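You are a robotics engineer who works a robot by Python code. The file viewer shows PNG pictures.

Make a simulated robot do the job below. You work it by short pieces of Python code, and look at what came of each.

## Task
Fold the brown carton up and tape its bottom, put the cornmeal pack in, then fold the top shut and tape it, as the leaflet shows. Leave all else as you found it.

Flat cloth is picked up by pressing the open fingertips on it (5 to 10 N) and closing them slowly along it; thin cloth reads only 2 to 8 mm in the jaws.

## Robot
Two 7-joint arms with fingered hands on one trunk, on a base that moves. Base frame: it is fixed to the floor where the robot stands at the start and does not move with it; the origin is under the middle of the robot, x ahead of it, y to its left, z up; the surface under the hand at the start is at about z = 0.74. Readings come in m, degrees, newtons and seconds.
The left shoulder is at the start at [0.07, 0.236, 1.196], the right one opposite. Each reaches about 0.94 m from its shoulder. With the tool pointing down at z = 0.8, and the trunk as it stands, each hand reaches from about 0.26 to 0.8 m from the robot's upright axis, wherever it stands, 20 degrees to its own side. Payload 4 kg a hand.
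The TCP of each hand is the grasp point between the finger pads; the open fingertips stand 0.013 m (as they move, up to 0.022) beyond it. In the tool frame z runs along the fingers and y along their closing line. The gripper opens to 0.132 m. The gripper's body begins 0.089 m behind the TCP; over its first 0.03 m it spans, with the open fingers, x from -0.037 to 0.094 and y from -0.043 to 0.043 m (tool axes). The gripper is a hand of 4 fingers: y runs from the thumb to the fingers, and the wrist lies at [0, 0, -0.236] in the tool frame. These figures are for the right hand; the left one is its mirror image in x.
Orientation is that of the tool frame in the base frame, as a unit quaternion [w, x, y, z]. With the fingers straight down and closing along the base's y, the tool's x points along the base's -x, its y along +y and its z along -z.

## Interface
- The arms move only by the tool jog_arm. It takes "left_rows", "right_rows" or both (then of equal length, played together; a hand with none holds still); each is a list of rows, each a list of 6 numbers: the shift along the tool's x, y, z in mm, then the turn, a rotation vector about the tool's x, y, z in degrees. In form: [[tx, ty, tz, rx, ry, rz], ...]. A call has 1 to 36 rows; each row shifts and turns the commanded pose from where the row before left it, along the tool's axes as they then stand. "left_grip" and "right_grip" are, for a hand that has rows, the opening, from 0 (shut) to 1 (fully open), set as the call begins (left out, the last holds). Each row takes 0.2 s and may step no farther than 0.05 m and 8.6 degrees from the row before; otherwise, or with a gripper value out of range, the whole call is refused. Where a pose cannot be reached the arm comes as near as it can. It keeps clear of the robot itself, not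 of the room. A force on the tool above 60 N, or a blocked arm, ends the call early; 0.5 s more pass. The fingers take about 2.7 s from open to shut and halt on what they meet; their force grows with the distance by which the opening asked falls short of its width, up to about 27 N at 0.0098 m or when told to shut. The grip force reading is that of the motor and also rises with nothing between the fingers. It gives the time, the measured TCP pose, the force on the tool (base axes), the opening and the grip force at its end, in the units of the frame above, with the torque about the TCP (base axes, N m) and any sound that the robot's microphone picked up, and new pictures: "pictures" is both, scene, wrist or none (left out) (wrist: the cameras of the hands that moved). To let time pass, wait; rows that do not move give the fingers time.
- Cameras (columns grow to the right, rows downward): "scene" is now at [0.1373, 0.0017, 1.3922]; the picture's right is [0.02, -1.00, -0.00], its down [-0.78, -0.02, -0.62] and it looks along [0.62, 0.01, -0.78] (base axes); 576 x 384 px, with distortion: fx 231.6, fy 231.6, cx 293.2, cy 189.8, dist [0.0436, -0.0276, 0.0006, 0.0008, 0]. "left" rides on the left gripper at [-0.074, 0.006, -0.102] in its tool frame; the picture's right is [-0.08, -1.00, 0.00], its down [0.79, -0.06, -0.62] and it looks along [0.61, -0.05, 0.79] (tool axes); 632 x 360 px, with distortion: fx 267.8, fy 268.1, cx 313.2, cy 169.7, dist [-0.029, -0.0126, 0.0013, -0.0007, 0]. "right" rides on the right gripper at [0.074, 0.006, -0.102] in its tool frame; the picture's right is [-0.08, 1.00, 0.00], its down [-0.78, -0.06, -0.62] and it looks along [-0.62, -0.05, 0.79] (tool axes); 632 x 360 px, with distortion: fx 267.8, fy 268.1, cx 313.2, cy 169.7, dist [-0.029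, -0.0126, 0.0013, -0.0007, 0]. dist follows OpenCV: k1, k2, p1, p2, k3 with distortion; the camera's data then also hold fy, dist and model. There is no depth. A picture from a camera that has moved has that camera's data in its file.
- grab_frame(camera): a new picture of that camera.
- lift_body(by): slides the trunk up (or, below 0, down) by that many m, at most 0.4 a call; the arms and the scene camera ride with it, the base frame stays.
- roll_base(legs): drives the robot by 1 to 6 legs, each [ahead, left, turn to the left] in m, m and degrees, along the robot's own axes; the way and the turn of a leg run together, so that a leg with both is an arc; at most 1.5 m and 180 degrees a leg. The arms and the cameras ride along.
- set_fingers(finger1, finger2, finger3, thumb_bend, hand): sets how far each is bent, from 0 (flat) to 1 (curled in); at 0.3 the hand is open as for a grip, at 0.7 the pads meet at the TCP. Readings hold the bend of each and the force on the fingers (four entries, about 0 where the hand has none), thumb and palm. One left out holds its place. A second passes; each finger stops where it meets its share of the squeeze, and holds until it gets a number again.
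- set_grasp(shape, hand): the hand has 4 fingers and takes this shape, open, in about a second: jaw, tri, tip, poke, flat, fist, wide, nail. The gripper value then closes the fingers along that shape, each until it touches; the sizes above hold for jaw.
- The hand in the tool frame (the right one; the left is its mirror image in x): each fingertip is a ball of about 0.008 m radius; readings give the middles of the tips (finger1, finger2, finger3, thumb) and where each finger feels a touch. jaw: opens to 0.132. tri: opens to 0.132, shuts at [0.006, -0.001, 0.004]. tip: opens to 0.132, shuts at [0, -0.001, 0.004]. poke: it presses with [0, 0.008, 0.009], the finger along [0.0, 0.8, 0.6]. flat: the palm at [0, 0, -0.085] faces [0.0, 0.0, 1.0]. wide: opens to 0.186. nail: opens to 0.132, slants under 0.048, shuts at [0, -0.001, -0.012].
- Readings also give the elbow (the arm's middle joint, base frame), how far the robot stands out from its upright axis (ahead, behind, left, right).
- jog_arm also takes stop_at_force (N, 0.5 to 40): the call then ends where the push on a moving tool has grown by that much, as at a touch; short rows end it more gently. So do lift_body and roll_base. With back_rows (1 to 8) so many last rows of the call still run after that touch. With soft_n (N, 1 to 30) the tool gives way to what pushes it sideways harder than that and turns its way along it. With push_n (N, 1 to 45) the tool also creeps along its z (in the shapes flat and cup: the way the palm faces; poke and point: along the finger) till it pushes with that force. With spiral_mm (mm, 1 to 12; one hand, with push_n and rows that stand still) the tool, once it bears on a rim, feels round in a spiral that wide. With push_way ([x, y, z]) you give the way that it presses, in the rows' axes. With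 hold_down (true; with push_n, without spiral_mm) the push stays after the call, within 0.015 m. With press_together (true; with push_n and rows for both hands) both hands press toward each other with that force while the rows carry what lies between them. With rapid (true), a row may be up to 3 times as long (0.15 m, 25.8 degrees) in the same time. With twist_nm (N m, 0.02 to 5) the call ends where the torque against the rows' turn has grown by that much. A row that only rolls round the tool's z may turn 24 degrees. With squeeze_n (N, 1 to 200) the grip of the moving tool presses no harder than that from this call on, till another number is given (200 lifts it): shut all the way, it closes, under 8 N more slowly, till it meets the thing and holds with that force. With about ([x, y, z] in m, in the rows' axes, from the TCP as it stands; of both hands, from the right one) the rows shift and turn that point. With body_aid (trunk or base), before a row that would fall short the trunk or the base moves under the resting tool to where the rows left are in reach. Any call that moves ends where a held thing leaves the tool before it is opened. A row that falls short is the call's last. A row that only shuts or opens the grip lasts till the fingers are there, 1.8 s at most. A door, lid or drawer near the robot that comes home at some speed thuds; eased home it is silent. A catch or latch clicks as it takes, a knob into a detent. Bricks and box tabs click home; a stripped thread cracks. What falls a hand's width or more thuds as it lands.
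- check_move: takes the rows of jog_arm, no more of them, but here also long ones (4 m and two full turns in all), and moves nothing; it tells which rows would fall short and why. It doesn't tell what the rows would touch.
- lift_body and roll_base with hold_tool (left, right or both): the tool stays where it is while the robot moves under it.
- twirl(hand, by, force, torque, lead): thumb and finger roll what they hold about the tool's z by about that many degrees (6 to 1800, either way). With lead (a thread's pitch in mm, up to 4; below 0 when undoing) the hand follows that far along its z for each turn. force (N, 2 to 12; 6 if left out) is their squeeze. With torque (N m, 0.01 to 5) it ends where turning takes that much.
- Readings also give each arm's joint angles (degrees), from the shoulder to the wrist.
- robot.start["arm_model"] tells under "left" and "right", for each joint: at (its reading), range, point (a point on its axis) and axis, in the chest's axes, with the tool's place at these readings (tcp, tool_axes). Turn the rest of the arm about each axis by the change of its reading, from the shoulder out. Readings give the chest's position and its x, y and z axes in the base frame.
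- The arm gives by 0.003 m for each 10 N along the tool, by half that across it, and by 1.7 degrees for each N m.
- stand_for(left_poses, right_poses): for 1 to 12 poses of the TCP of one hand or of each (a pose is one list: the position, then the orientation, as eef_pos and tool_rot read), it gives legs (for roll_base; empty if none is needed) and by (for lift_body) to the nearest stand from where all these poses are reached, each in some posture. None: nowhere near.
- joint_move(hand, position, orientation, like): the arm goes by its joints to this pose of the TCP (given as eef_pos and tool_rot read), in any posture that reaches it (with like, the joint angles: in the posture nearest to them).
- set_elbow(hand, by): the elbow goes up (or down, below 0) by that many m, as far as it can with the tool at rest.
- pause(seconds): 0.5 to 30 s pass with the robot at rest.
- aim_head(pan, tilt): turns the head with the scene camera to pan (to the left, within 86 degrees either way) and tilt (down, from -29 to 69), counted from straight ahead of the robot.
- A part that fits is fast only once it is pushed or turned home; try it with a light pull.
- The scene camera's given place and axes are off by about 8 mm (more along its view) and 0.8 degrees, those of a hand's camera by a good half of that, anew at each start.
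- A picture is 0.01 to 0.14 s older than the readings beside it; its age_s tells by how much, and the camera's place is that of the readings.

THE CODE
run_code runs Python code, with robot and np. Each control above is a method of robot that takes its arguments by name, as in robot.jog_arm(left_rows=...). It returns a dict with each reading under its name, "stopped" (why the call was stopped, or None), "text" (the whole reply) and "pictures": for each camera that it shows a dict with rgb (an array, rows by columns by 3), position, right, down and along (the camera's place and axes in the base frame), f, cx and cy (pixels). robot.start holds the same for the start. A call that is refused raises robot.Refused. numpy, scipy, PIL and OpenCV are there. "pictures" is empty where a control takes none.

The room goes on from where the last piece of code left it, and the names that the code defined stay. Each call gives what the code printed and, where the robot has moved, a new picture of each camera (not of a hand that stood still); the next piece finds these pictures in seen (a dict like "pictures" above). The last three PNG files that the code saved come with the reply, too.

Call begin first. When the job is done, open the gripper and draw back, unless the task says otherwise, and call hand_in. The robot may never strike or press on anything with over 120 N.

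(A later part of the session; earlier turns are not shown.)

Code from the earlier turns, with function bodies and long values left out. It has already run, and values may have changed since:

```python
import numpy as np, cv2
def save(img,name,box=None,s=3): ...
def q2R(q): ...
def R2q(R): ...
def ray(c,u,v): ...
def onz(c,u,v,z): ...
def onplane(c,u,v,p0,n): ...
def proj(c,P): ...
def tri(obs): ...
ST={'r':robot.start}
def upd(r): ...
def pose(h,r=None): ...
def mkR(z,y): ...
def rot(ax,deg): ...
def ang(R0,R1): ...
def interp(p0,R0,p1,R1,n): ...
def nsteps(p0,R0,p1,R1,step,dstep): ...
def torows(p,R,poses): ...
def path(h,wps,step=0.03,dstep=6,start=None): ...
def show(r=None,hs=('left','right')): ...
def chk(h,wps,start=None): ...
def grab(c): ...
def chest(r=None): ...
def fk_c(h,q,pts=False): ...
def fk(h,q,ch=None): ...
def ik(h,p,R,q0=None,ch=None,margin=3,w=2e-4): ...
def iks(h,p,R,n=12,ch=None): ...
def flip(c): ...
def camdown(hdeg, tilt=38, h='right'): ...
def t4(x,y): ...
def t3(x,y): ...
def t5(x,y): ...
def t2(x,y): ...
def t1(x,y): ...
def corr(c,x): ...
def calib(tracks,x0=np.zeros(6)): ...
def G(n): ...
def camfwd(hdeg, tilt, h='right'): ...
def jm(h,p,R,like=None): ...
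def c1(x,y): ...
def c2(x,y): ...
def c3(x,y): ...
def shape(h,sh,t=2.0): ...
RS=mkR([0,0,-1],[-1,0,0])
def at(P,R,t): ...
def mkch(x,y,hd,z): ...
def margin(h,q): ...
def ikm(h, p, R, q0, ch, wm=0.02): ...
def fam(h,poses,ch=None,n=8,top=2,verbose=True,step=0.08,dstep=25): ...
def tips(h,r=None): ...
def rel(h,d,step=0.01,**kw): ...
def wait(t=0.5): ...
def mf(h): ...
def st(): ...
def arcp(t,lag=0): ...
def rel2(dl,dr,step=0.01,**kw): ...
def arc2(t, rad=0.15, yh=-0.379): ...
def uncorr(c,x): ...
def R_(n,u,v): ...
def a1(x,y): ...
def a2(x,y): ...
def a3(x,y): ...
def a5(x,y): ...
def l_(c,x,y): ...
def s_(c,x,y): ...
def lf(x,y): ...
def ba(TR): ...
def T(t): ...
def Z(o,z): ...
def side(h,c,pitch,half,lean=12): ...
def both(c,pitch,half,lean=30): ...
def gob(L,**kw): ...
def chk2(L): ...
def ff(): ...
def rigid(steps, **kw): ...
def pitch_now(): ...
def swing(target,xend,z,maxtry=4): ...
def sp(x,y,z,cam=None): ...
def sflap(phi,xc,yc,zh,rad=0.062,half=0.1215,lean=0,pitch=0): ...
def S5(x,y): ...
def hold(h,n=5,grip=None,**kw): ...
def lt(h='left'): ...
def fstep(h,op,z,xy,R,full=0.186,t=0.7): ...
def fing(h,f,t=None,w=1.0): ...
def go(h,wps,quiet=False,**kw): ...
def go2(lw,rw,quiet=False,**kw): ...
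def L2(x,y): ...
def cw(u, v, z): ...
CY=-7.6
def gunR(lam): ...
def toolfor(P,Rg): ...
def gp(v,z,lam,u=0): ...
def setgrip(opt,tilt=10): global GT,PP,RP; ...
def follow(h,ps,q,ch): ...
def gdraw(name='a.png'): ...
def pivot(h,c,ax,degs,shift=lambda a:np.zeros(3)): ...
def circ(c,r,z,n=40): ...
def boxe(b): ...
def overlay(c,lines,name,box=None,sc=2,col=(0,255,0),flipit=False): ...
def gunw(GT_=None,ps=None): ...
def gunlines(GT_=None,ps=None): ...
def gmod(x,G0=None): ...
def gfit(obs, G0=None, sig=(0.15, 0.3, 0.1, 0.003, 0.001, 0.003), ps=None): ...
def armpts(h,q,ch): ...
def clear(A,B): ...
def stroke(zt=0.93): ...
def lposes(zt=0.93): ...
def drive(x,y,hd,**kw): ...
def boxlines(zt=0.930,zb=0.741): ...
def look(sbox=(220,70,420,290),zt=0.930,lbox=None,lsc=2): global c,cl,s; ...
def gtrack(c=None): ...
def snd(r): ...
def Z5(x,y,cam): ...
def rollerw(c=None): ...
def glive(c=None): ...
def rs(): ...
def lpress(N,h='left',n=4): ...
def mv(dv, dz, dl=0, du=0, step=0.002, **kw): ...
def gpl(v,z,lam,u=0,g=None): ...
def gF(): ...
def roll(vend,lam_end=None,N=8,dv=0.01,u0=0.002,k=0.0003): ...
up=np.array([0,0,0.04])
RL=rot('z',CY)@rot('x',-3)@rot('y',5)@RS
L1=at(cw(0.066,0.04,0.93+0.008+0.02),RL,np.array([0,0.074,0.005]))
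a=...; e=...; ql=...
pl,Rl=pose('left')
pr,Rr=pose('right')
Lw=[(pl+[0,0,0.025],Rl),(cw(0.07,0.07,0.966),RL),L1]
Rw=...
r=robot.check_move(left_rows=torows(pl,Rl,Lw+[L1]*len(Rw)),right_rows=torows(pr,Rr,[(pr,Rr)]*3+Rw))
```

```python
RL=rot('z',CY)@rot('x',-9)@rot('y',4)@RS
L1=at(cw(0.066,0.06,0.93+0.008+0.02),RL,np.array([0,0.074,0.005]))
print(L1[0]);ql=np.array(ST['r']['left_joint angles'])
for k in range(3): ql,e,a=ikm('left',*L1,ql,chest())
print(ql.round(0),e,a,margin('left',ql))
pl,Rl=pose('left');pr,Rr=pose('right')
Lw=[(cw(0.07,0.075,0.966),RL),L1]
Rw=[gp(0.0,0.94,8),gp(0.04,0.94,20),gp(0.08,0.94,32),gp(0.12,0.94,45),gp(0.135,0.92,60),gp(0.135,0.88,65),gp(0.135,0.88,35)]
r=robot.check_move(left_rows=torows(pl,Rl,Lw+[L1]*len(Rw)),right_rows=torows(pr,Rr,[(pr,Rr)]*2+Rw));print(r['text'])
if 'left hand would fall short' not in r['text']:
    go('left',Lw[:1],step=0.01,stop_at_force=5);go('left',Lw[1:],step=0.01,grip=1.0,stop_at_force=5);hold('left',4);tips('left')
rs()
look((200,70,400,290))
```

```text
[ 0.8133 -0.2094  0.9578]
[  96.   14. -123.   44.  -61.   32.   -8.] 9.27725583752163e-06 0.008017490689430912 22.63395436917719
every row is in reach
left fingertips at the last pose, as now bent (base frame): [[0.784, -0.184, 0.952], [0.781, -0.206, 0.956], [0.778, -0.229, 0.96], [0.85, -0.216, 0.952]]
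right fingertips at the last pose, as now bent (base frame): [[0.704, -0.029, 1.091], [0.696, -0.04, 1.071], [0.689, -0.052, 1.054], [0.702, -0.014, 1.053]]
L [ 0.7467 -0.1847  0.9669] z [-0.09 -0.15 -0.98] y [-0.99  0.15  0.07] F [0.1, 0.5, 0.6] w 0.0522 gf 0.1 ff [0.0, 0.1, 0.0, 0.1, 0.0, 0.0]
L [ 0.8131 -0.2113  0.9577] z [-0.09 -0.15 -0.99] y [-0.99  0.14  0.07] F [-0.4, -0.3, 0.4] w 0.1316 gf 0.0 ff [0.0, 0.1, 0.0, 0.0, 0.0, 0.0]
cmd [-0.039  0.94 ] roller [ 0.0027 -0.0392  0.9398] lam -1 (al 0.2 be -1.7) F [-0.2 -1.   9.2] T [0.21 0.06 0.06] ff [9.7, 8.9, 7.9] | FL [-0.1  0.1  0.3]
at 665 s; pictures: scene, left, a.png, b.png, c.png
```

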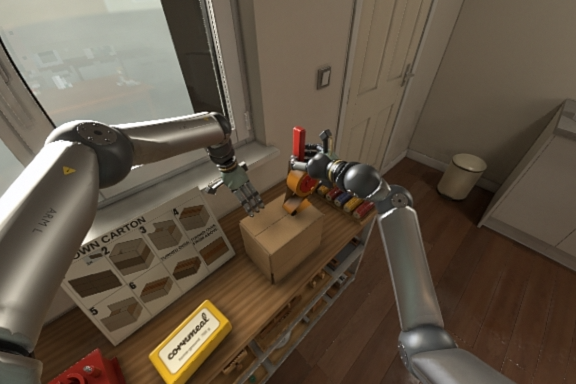

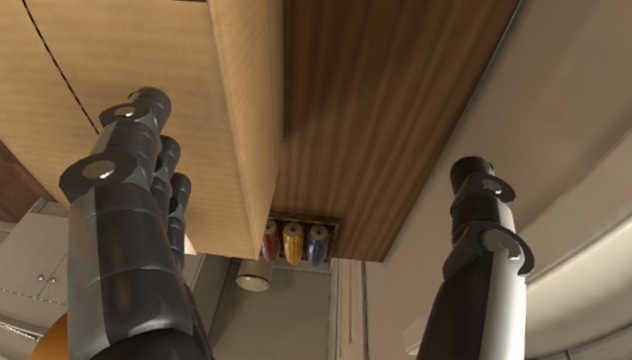

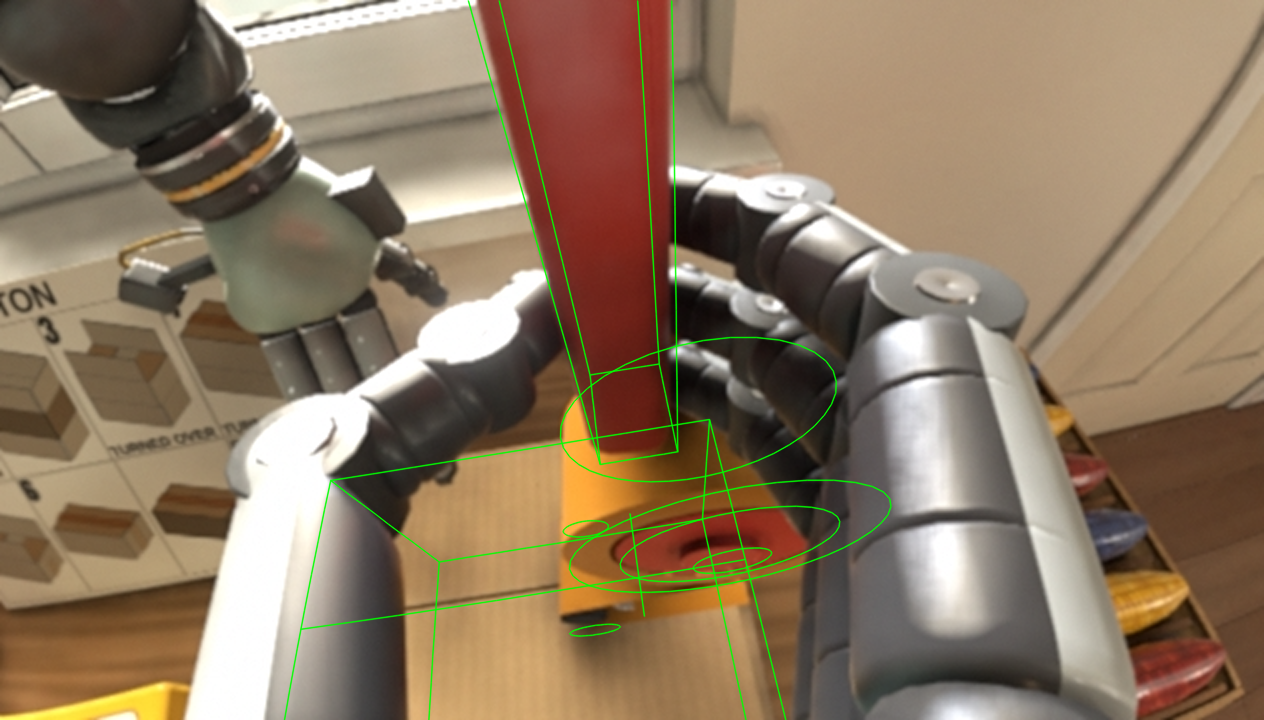

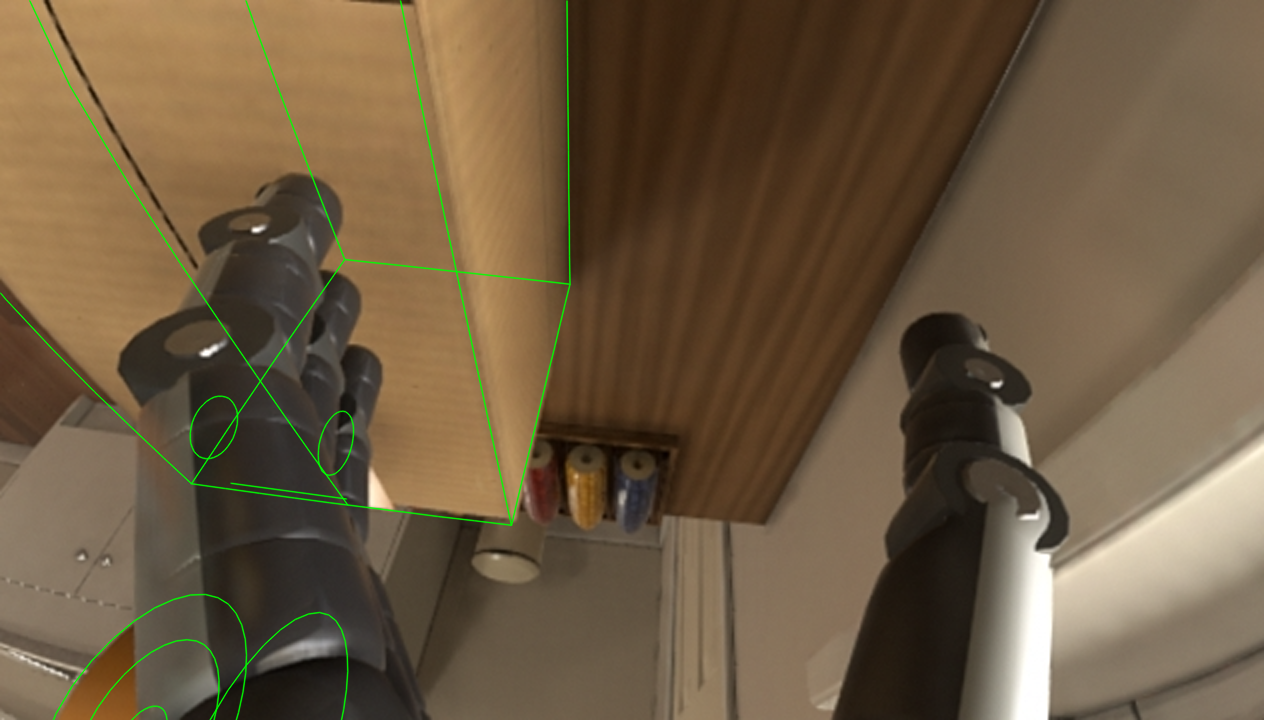

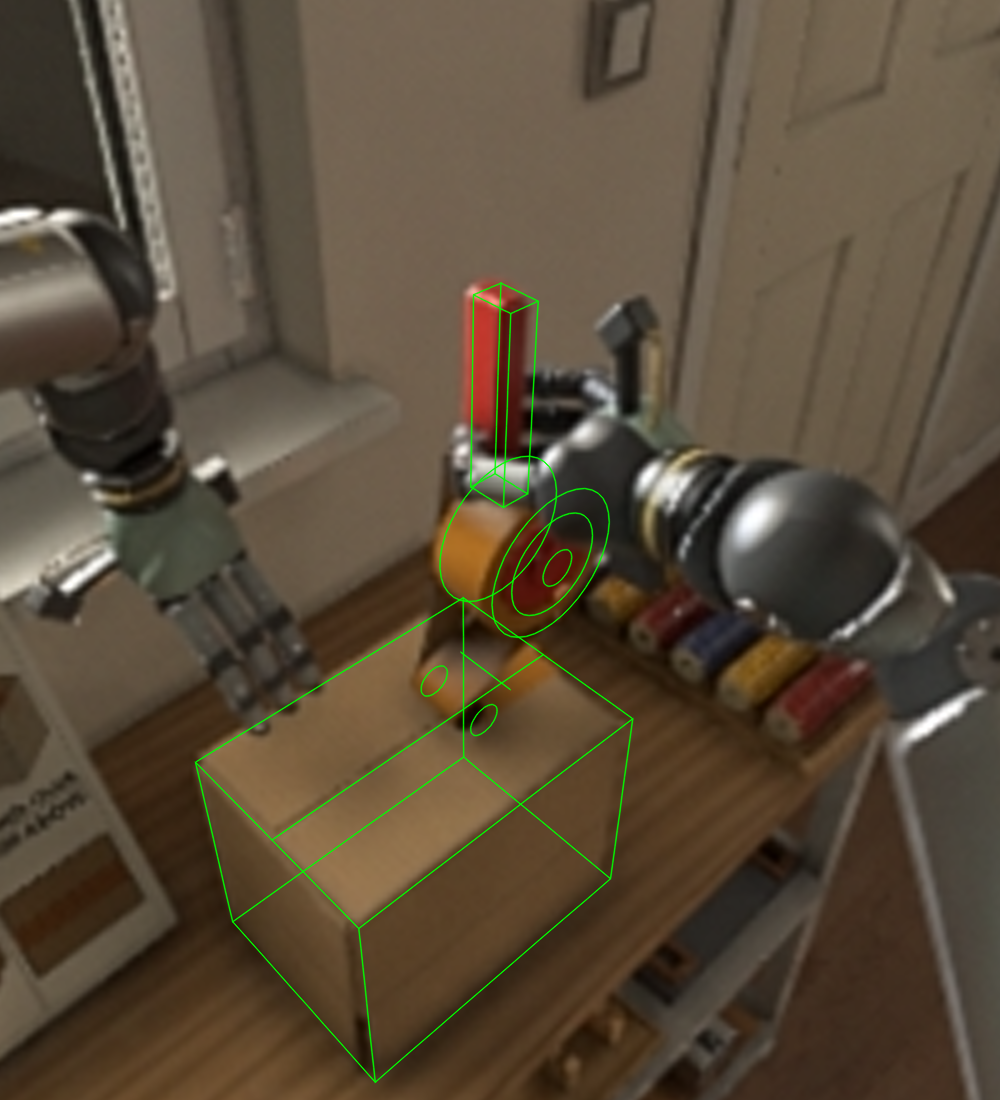

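```python
rel('left',[0.002,0,-0.028],step=0.002,stop_at_force=7);lpress(9);print(ff('left') if callable(ff) else '')
roll(0.03,12,u0=-0.001)
GT=glive()[0]
look((200,70,400,290))
```

```text
STOPPED: stopped in row 15 (left hand): the force on the tool changed by as much as was asked; the commanded pose now lies on the row's line, as far along as the tool got
L [ 0.8158 -0.2107  0.9371] z [-0.1  -0.15 -0.98] y [-0.99  0.14  0.08] F [-1.0, 1.3, 4.0] w 0.1317 gf 0.0 ff [4.1, 0.0, 0.0, 0.1, 0.0, 0.1]
heard rip
press [0.01, -0.28, 7.65]
Traceback (most recent call last):
  File "code118", line 1, in <module>
    rel('left',[0.002,0,-0.028],step=0.002,stop_at_force=7);lpress(9);print(ff('left') if callable(ff) else '')
                                                                            ~~^^^^^^^^
TypeError: ff() takes 0 positional arguments but 1 was given
at 671 s; pictures: scene, left
```

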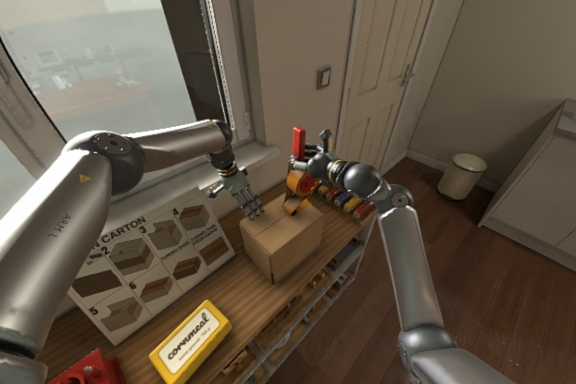

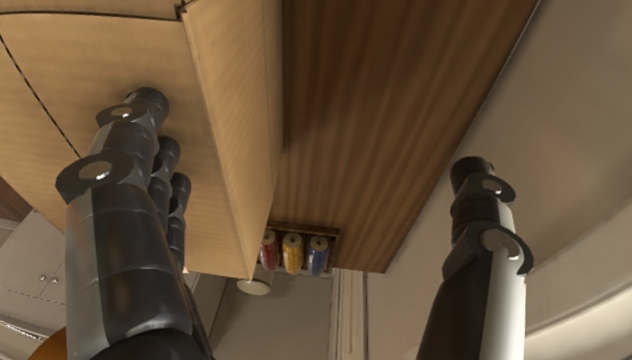

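```python
print(ST['r']['left_finger forces'])
roll(0.03,12,u0=-0.001)
GT=glive()[0]
look((200,70,400,290))
```

```text
[7.9, 0.0, 0.0, 0.0, 0.1, 0.0]
cmd [-0.039  0.939] roller [ 0.002  -0.0391  0.9394] lam -1 (al 0.2 be -1.7) F [0.4 0.  4. ] T [0.2  0.05 0.02] ff [9.8, 7.6, 8.0] | FL [-0.  -0.1  7.8]
cmd [-0.028  0.939] roller [ 0.0019 -0.0269  0.9395] lam 1 (al 0.2 be -1.4) F [-0.1 -0.6  8. ] T [ 0.23  0.05 -0.04] ff [10.2, 7.9, 7.9] | FL [-0.2 -0.6  7.7]
cmd [-0.018  0.94 ] roller [-0.0006 -0.0191  0.9395] lam 3 (al 0.2 be -2.0) F [ 0.3 -0.5  8.4] T [ 0.12  0.06 -0.01] ff [9.5, 7.9, 8.6] | FL [ 0.4 -0.7  8. ]
   SOUND heard rip
cmd [-0.01   0.939] roller [-0.0001 -0.0127  0.9393] lam 6 (al 0.1 be -2.4) F [ 0.2 -0.9  9. ] T [ 0.06  0.04 -0.03] ff [9.2, 7.9, 9.1] | FL [ 0.  -0.1  7.9]
cmd [0.003 0.941] roller [-0.0011  0.0003  0.941 ] lam 7 (al 0.1 be -2.4) F [ 0.3 -0.5  7. ] T [0.08 0.08 0.02] ff [9.3, 7.8, 9.0] | FL [ 0.2 -0.3  8. ]
   SOUND heard rip
cmd [0.013 0.941] roller [-0.0014  0.0095  0.9413] lam 9 (al 0.1 be -2.7) F [ 0.2 -0.2  6.8] T [ 0.05  0.05 -0.02] ff [9.2, 7.7, 8.4] | FL [-0.1 -0.2  7.7]
cmd [0.021 0.939] roller [-0.0017  0.0131  0.9391] lam 12 (al 0.3 be -4.1) F [ 0.2 -0.8  8.8] T [-0.09  0.06 -0.02] ff [8.9, 8.1, 9.5] | FL [-0.2 -0.3  7.5]
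cmd [0.031 0.94 ] roller [-0.0012  0.0233  0.9399] lam 12 (al 0.4 be -3.7) F [ 0.1 -0.8  7.6] T [-0.08  0.1   0.03] ff [7.6, 8.7, 9.2] | FL [ 0.2 -0.8  7.7]
   SOUND heard rip
cmd [0.037 0.939] roller [-0.0024  0.0299  0.9395] lam 12 (al 0.4 be -3.7) F [ 0.1 -0.9  8.3] T [-0.05  0.    0.03] ff [8.1, 8.6, 8.9] | FL [-0.4 -0.7  8. ]
at 684 s; pictures: scene, right, a.png, b.png, c.png
```

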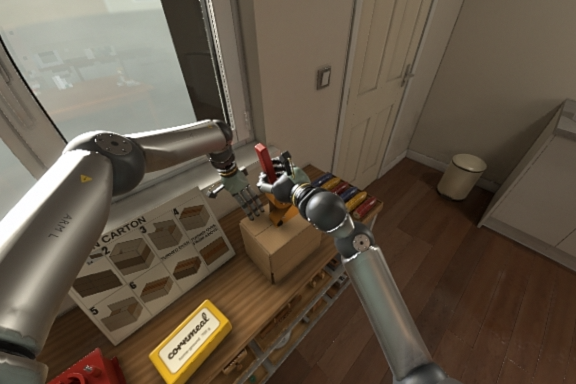

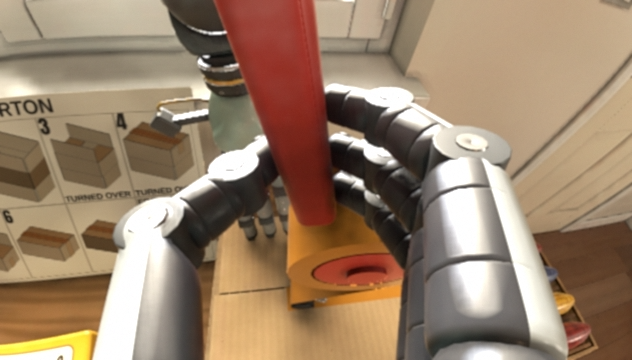

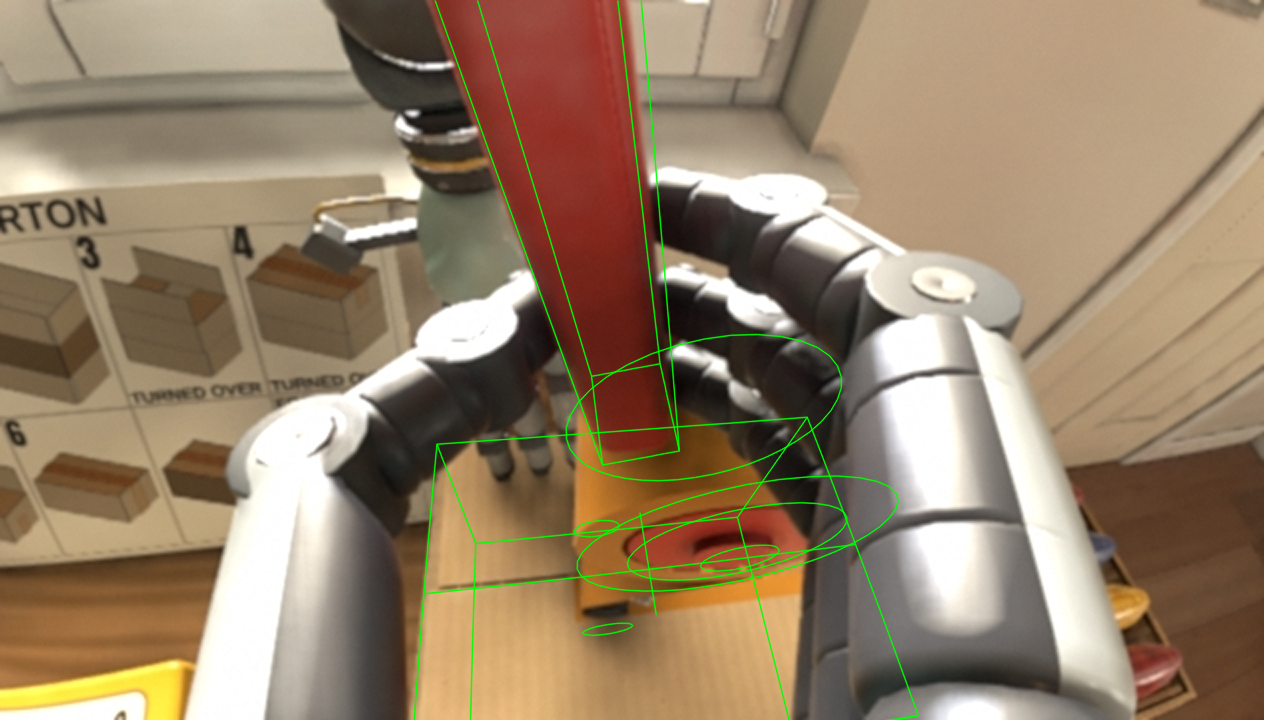

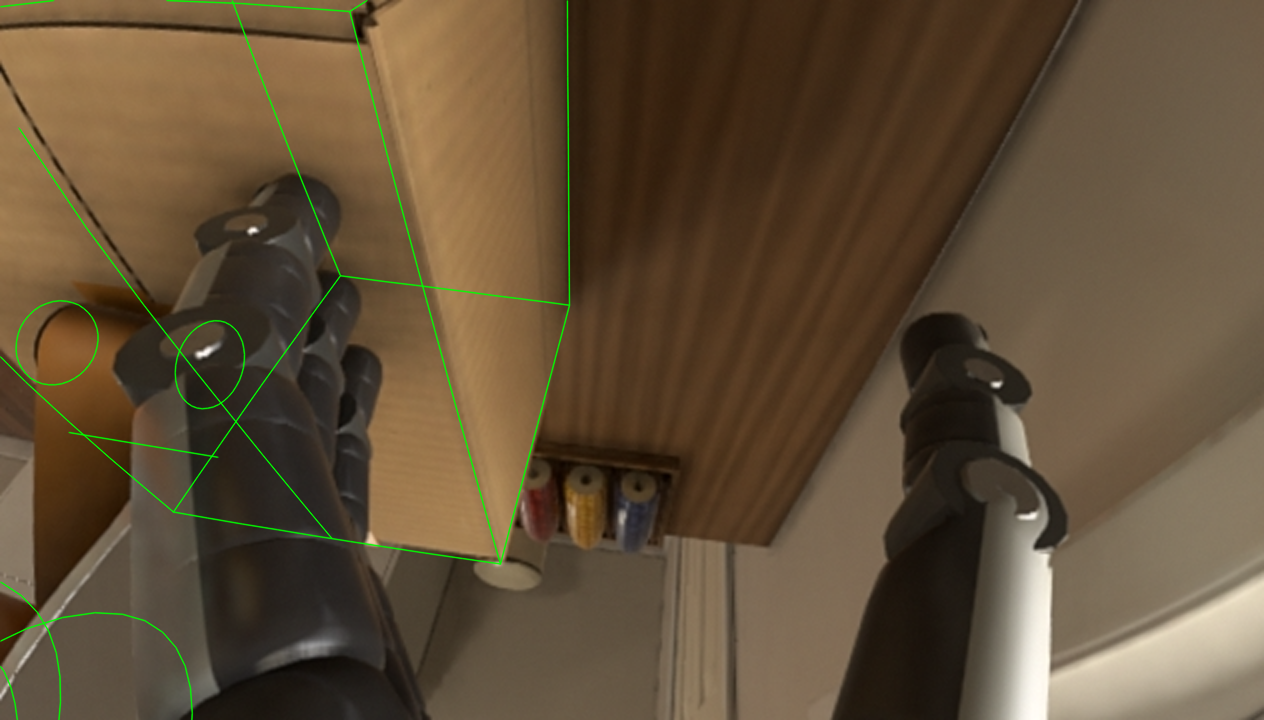

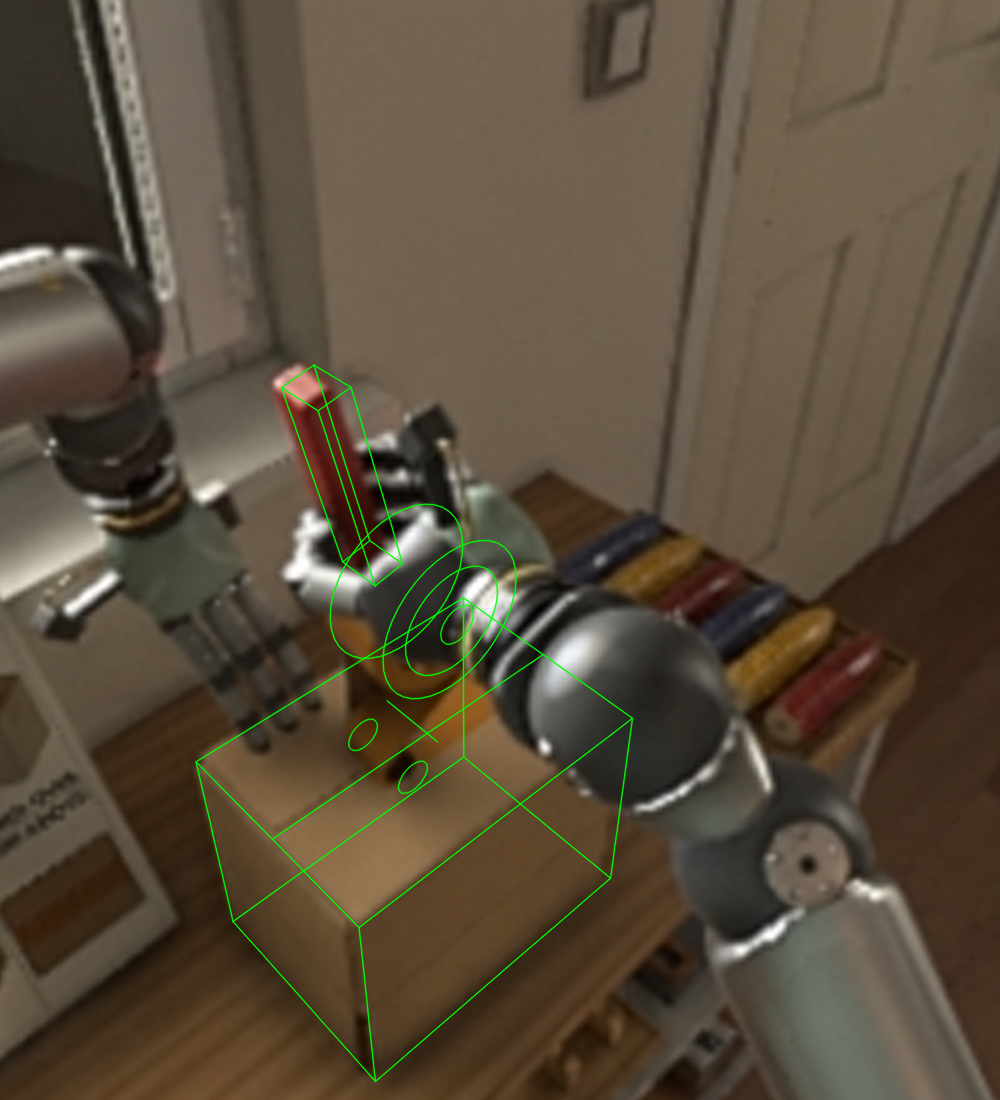

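```python
roll(0.11,22,u0=-0.001)
GT=glive()[0]
print(ST['r']['right_joint angles'])
look((180,90,380,310))
```

```text
cmd [0.03  0.939] roller [-0.0025  0.0305  0.9395] lam 12 (al 0.4 be -3.7) F [ 0.3 -0.5  8.8] T [-0.08  0.03 -0.01] ff [7.7, 8.5, 9.8] | FL [-0.1 -0.6  7.9]
cmd [0.042 0.938] roller [-0.004   0.0433  0.9384] lam 13 (al -0.4 be -3.4) F [-0.1 -0.7  7.3] T [-0.04  0.05  0.01] ff [7.6, 8.5, 9.3] | FL [-0.5 -0.4  7.9]
   SOUND heard rip
cmd [0.051 0.941] roller [-0.0048  0.0521  0.941 ] lam 14 (al -1.3 be -3.7) F [ 0.4 -0.4  7.2] T [-0.07  0.07  0.05] ff [7.3, 8.5, 9.8] | FL [-0.2 -0.4  8.1]
cmd [0.06  0.939] roller [-0.0024  0.0587  0.9395] lam 16 (al -1.0 be -4.4) F [-0.2 -0.7  8.2] T [-0.24  0.11  0.  ] ff [6.6, 9.0, 11.1] | FL [-0.6 -0.2  7.2]
   SOUND heard rip
cmd [0.069 0.939] roller [-0.0022  0.0674  0.9392] lam 18 (al -1.0 be -4.4) F [ 0.3 -0.7  7.8] T [-0.19  0.12  0.  ] ff [6.6, 9.1, 11.0] | FL [-0.2 -0.1  8. ]
cmd [0.08  0.939] roller [-0.0017  0.0779  0.9393] lam 19 (al -1.0 be -4.4) F [ 0.1 -0.7  6.2] T [-0.12  0.07  0.01] ff [7.0, 9.0, 10.1] | FL [-0.1 -0.4  8. ]
cmd [0.089 0.938] roller [-0.0014  0.084   0.939 ] lam 21 (al -1.1 be -5.4) F [-0.1 -0.6  7.3] T [-0.33  0.11 -0.01] ff [5.9, 8.7, 11.8] | FL [-0.8 -0.2  8.3]
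   SOUND heard rip
cmd [0.1   0.936] roller [-0.0012  0.0959  0.9373] lam 21 (al -1.1 be -5.1) F [-0.1 -0.5  6.8] T [-0.21  0.08  0.06] ff [6.4, 8.7, 10.5] | FL [-0.7 -0.3  7.8]
cmd [0.11  0.938] roller [-0.0024  0.104   0.9401] lam 23 (al -1.1 be -5.8) F [-0.1 -0.2  7.2] T [-0.24  0.09  0.04] ff [6.1, 8.7, 11.2] | FL [-0.6 -0.4  8.2]
   SOUND heard rip
cmd [0.114 0.938] roller [-0.0033  0.1092  0.9397] lam 22 (al -1.1 be -5.4) F [ 0.2 -0.4  6.2] T [-0.23  0.05 -0.01] ff [6.3, 8.7, 10.6] | FL [-0.3 -0.3  7.7]
[21.9, 1.9, -56.2, 118.6, 26.2, -54.6, 72.7]
at 699 s; pictures: scene, right, a.png, b.png, c.png
```

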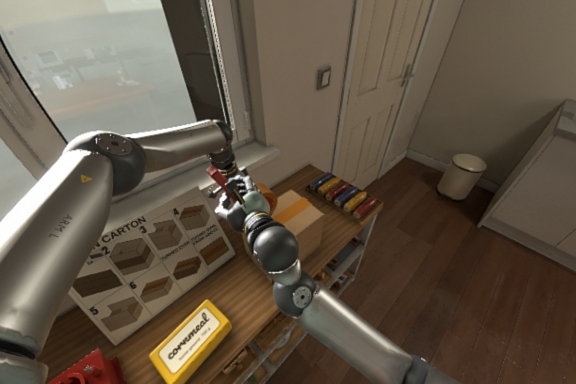

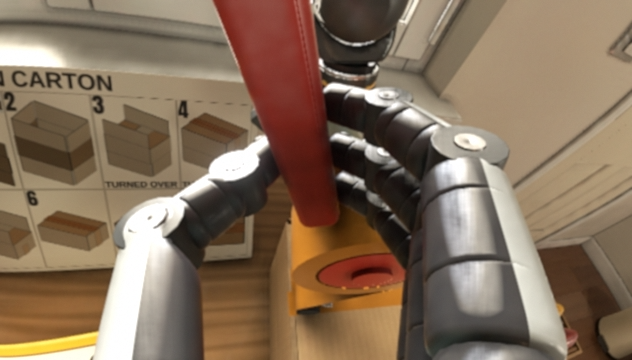

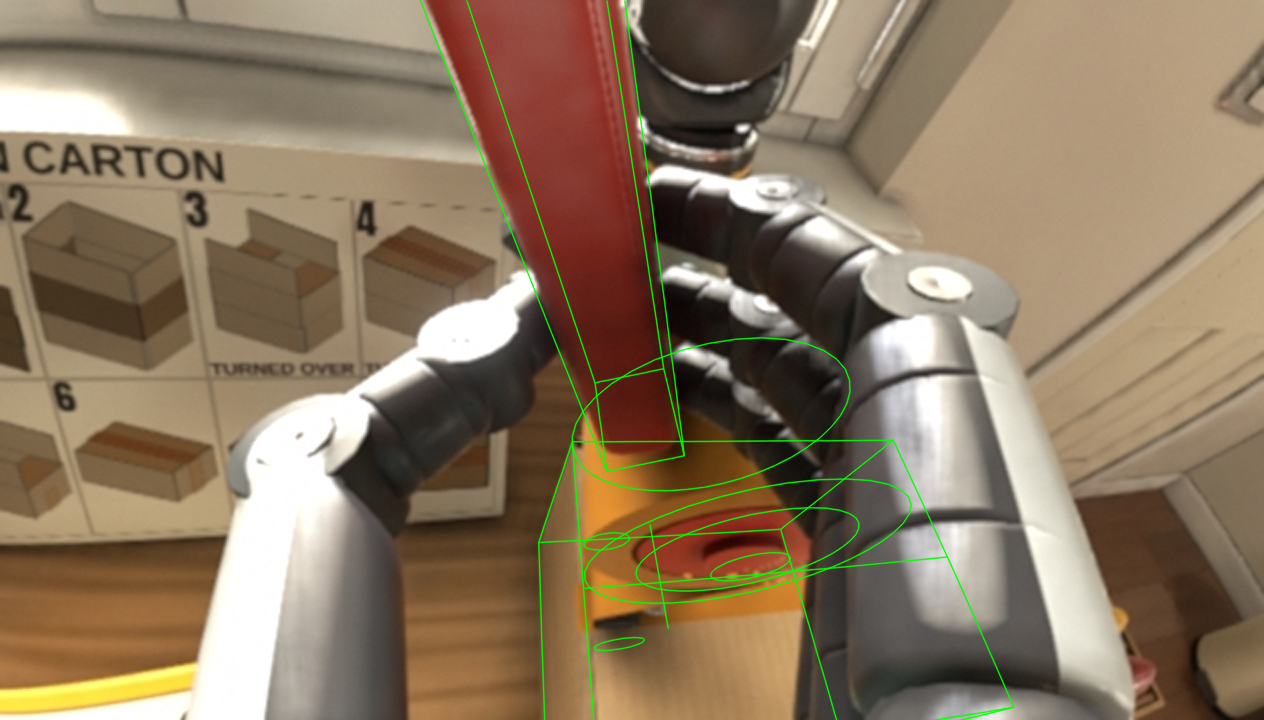

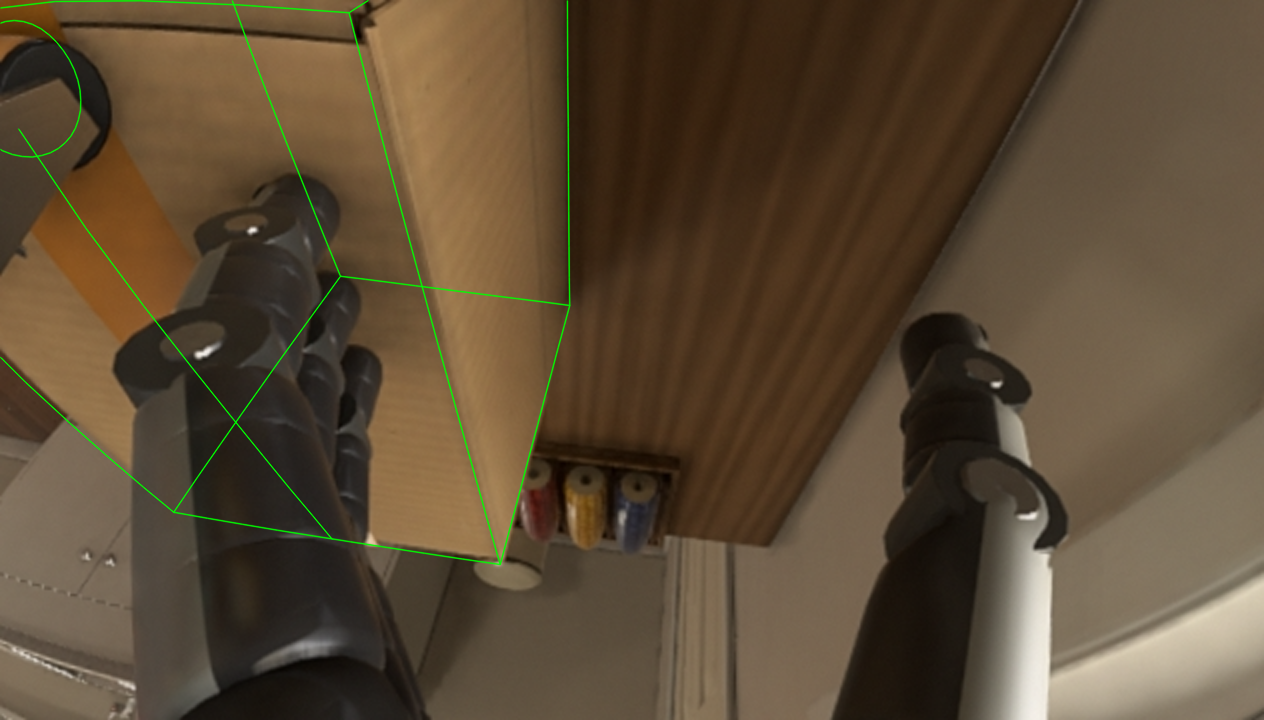

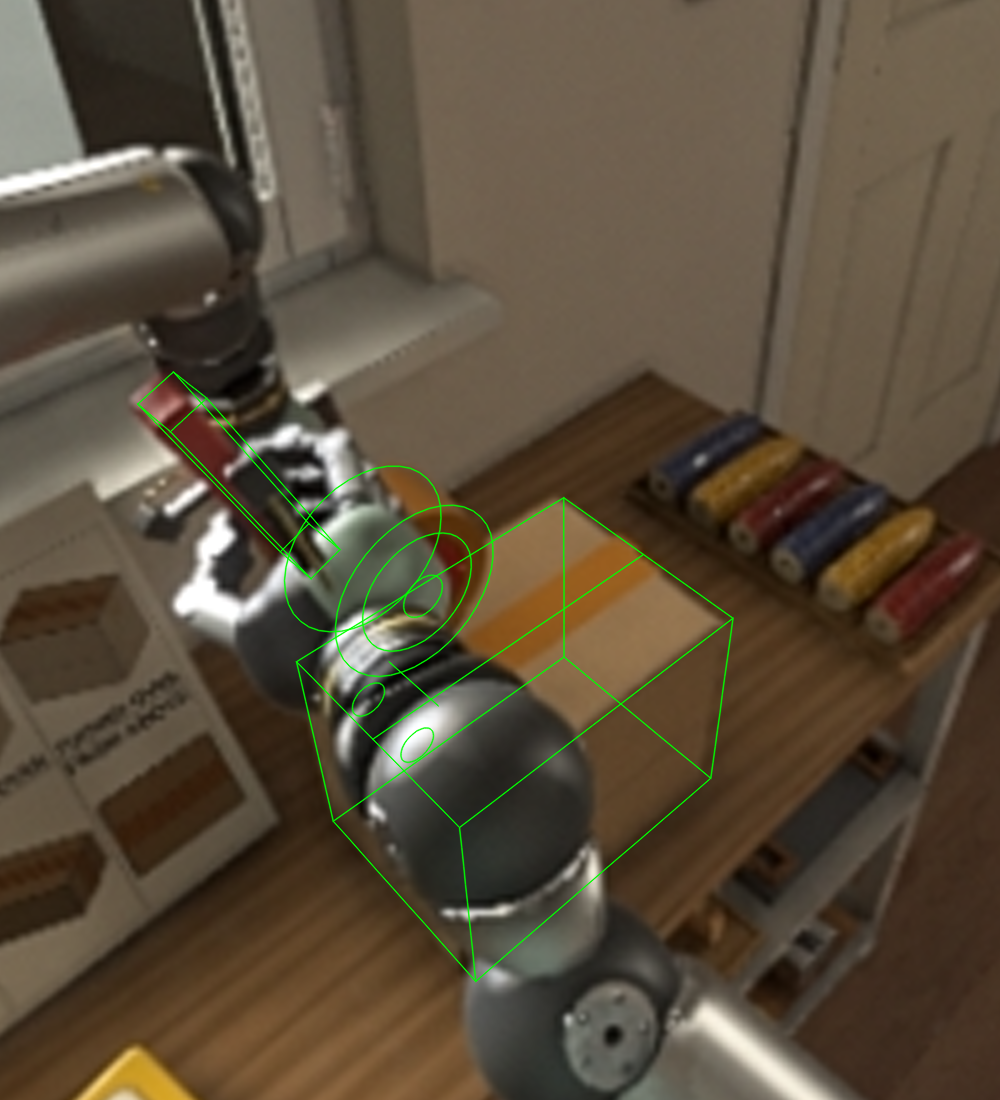

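```python
roll(0.120,25,u0=-0.002,dv=0.006)
lpress(14);print(ST['r']['left_finger forces'])
mv(0.002,0.003,dl=5);rs()
mv(0.002,0.0,dl=15);rs()
GT=glive()[0]
print(ST['r']['right_joint angles'])
chk('right',[gp(0.135,0.935,55),gp(0.135,0.92,68),gp(0.133,0.875,70),gp(0.135,0.875,35)])
look((180,90,380,310))
```

```text
cmd [0.109 0.94 ] roller [-0.0033  0.1092  0.9397] lam 22 (al -1.1 be -5.4) F [-0.1 -0.6  6.5] T [-0.22  0.04  0.02] ff [6.3, 8.7, 10.6] | FL [-0.7 -0.4  8.1]
cmd [0.119 0.941] roller [-0.0015  0.12    0.9403] lam 23 (al -1.1 be -5.1) F [ 0.1 -0.7  6.6] T [-0.2   0.05  0.01] ff [6.7, 9.0, 11.9] | FL [-0.4 -0.4  7.9]
press [0.1, -1.2, 14.0]
[12.9, 0.0, 0.0, 0.1, 0.0, 0.0]
cmd [0.121 0.942] roller [-0.002   0.1396  0.9368] lam 22 (al -1.7 be 0.0) F [ 0.4 -0.1 -0.4] T [ 0.18 -0.01 -0.01] ff [8.0, 8.5, 9.1] | FL [ 0.4 -0.9 14.3]
cmd [0.124 0.944] roller [-0.0024  0.1427  0.9333] lam 37 (al -2.0 be 0.7) F [-0.1 -0.  -0. ] T [ 0.28 -0.    0.04] ff [9.2, 7.9, 7.7] | FL [-0.  -0.5 13.4]
[23.7, -3.7, -78.0, 111.7, 57.6, -42.0, 39.3]
every row is in reach
right fingertips at the last pose, as now bent (base frame): [[0.704, -0.029, 1.092], [0.698, -0.04, 1.073], [0.69, -0.052, 1.055], [0.703, -0.015, 1.054]]
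at 710 s; pictures: scene, right, a.png, b.png, c.png
```

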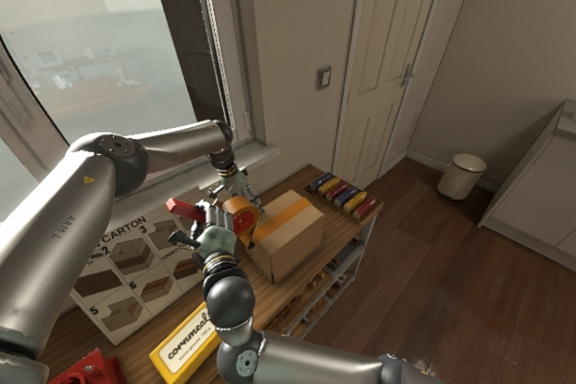

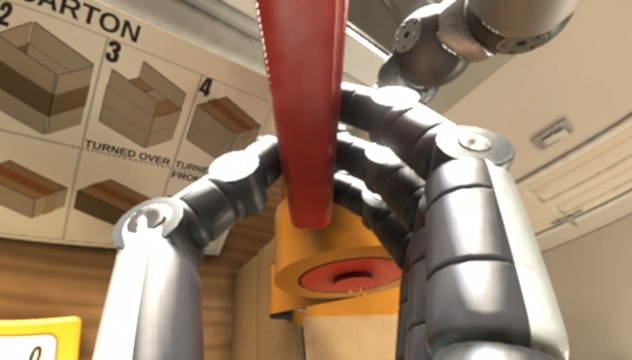

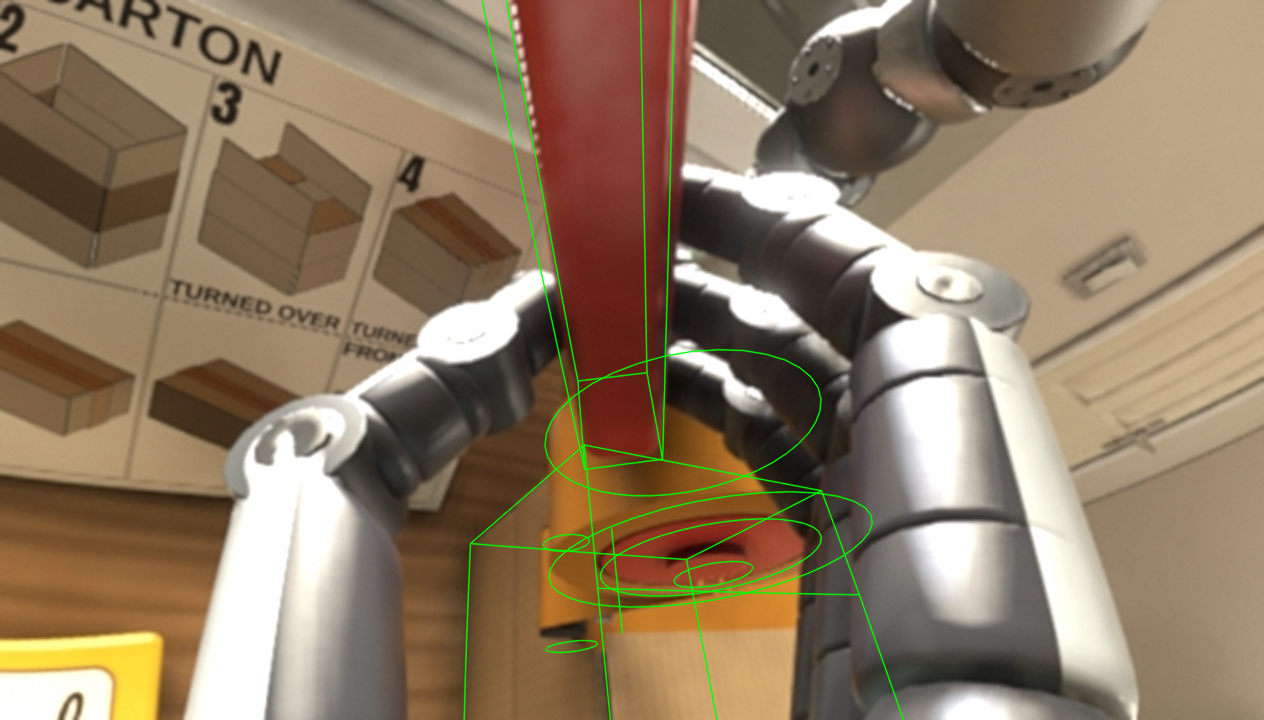

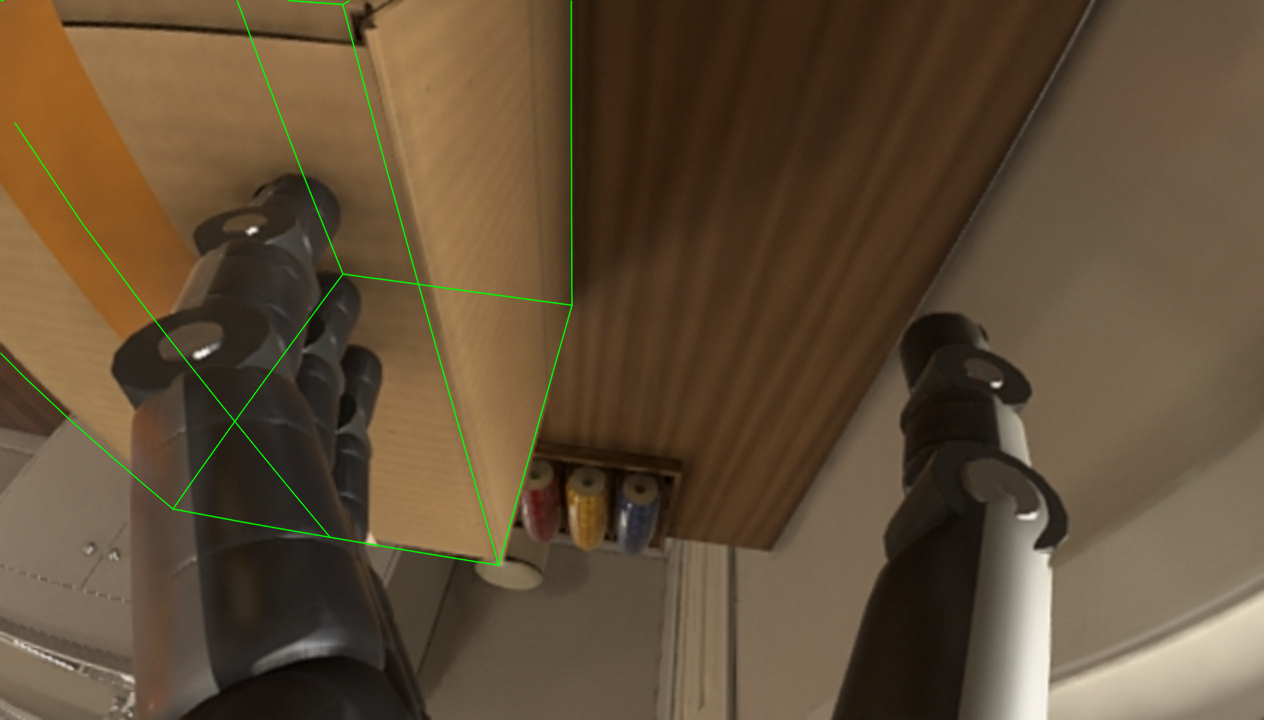

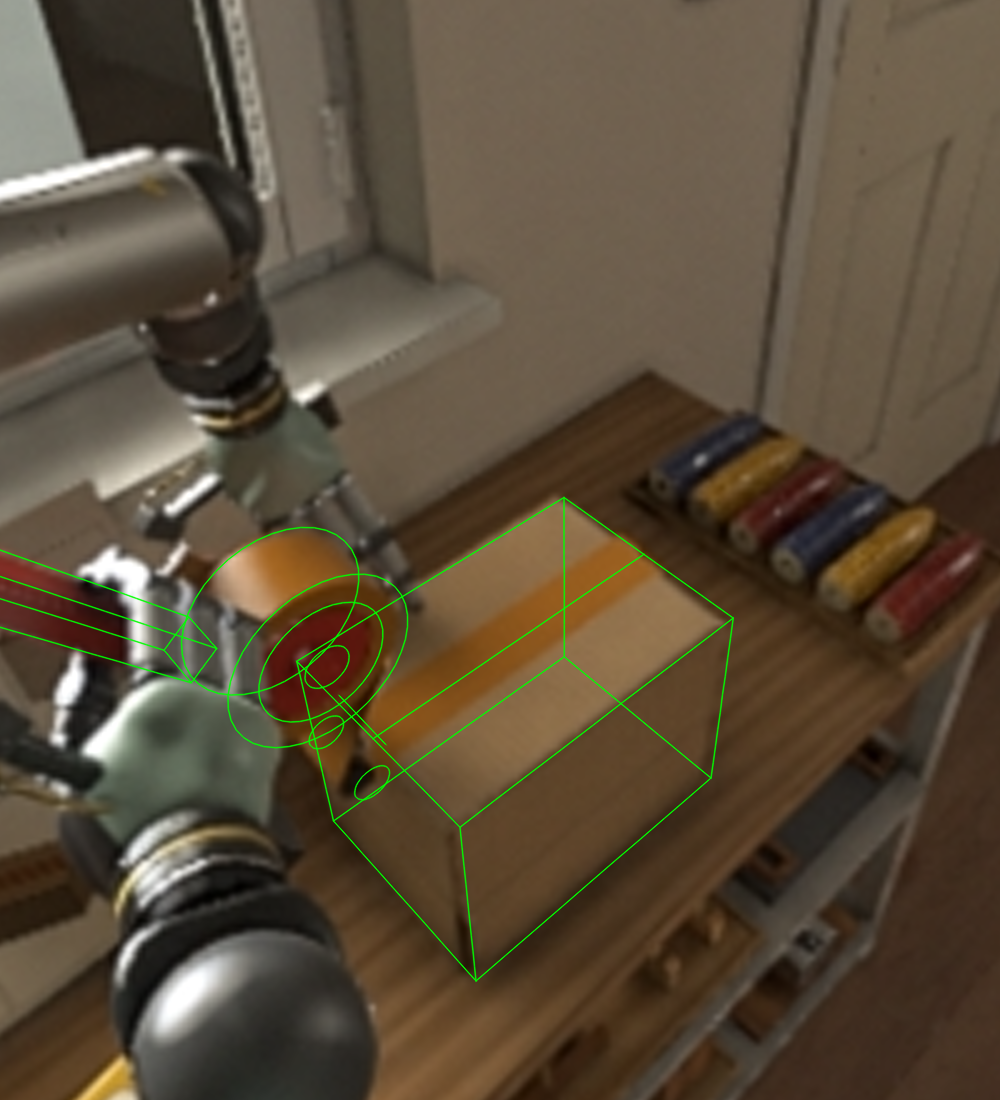

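```python
mv(0.0,0.0,dl=16);rs()
mv(0.0,-0.004,dl=17);d=rs();print(ST['r']['right_joint angles'])
mv(0.139-d[1],0.919-d[2]);d=rs()
GT=glive()[0]
look((180,90,380,310))
```

```text
cmd [0.143 0.935] roller [-0.0019  0.1453  0.9327] lam 52 (al -2.3 be 1.7) F [ 0.1 -0.3  0.5] T [ 0.32 -0.01 -0.01] ff [9.3, 7.8, 7.2] | FL [-0.3 -0.7 13.6]
cmd [0.145 0.931] roller [-0.0005  0.1476  0.9261] lam 67 (al -1.8 be 2.4) F [-0.3 -0.2  0.1] T [ 0.36 -0.04 -0.01] ff [10.8, 7.7, 6.1] | FL [-0.2 -0.7 13.6]
[33.9, -10.8, -107.8, 88.3, 78.9, -32.2, 28.5]
cmd [0.138 0.923] roller [-0.0005  0.1404  0.9176] lam 67 (al -1.4 be 2.4) F [ 0.3  0.  -0.2] T [0.38 0.01 0.01] ff [11.4, 7.6, 6.0] | FL [ 0.1 -1.2 14.4]
at 720 s; pictures: scene, right, a.png, b.png, c.png
```

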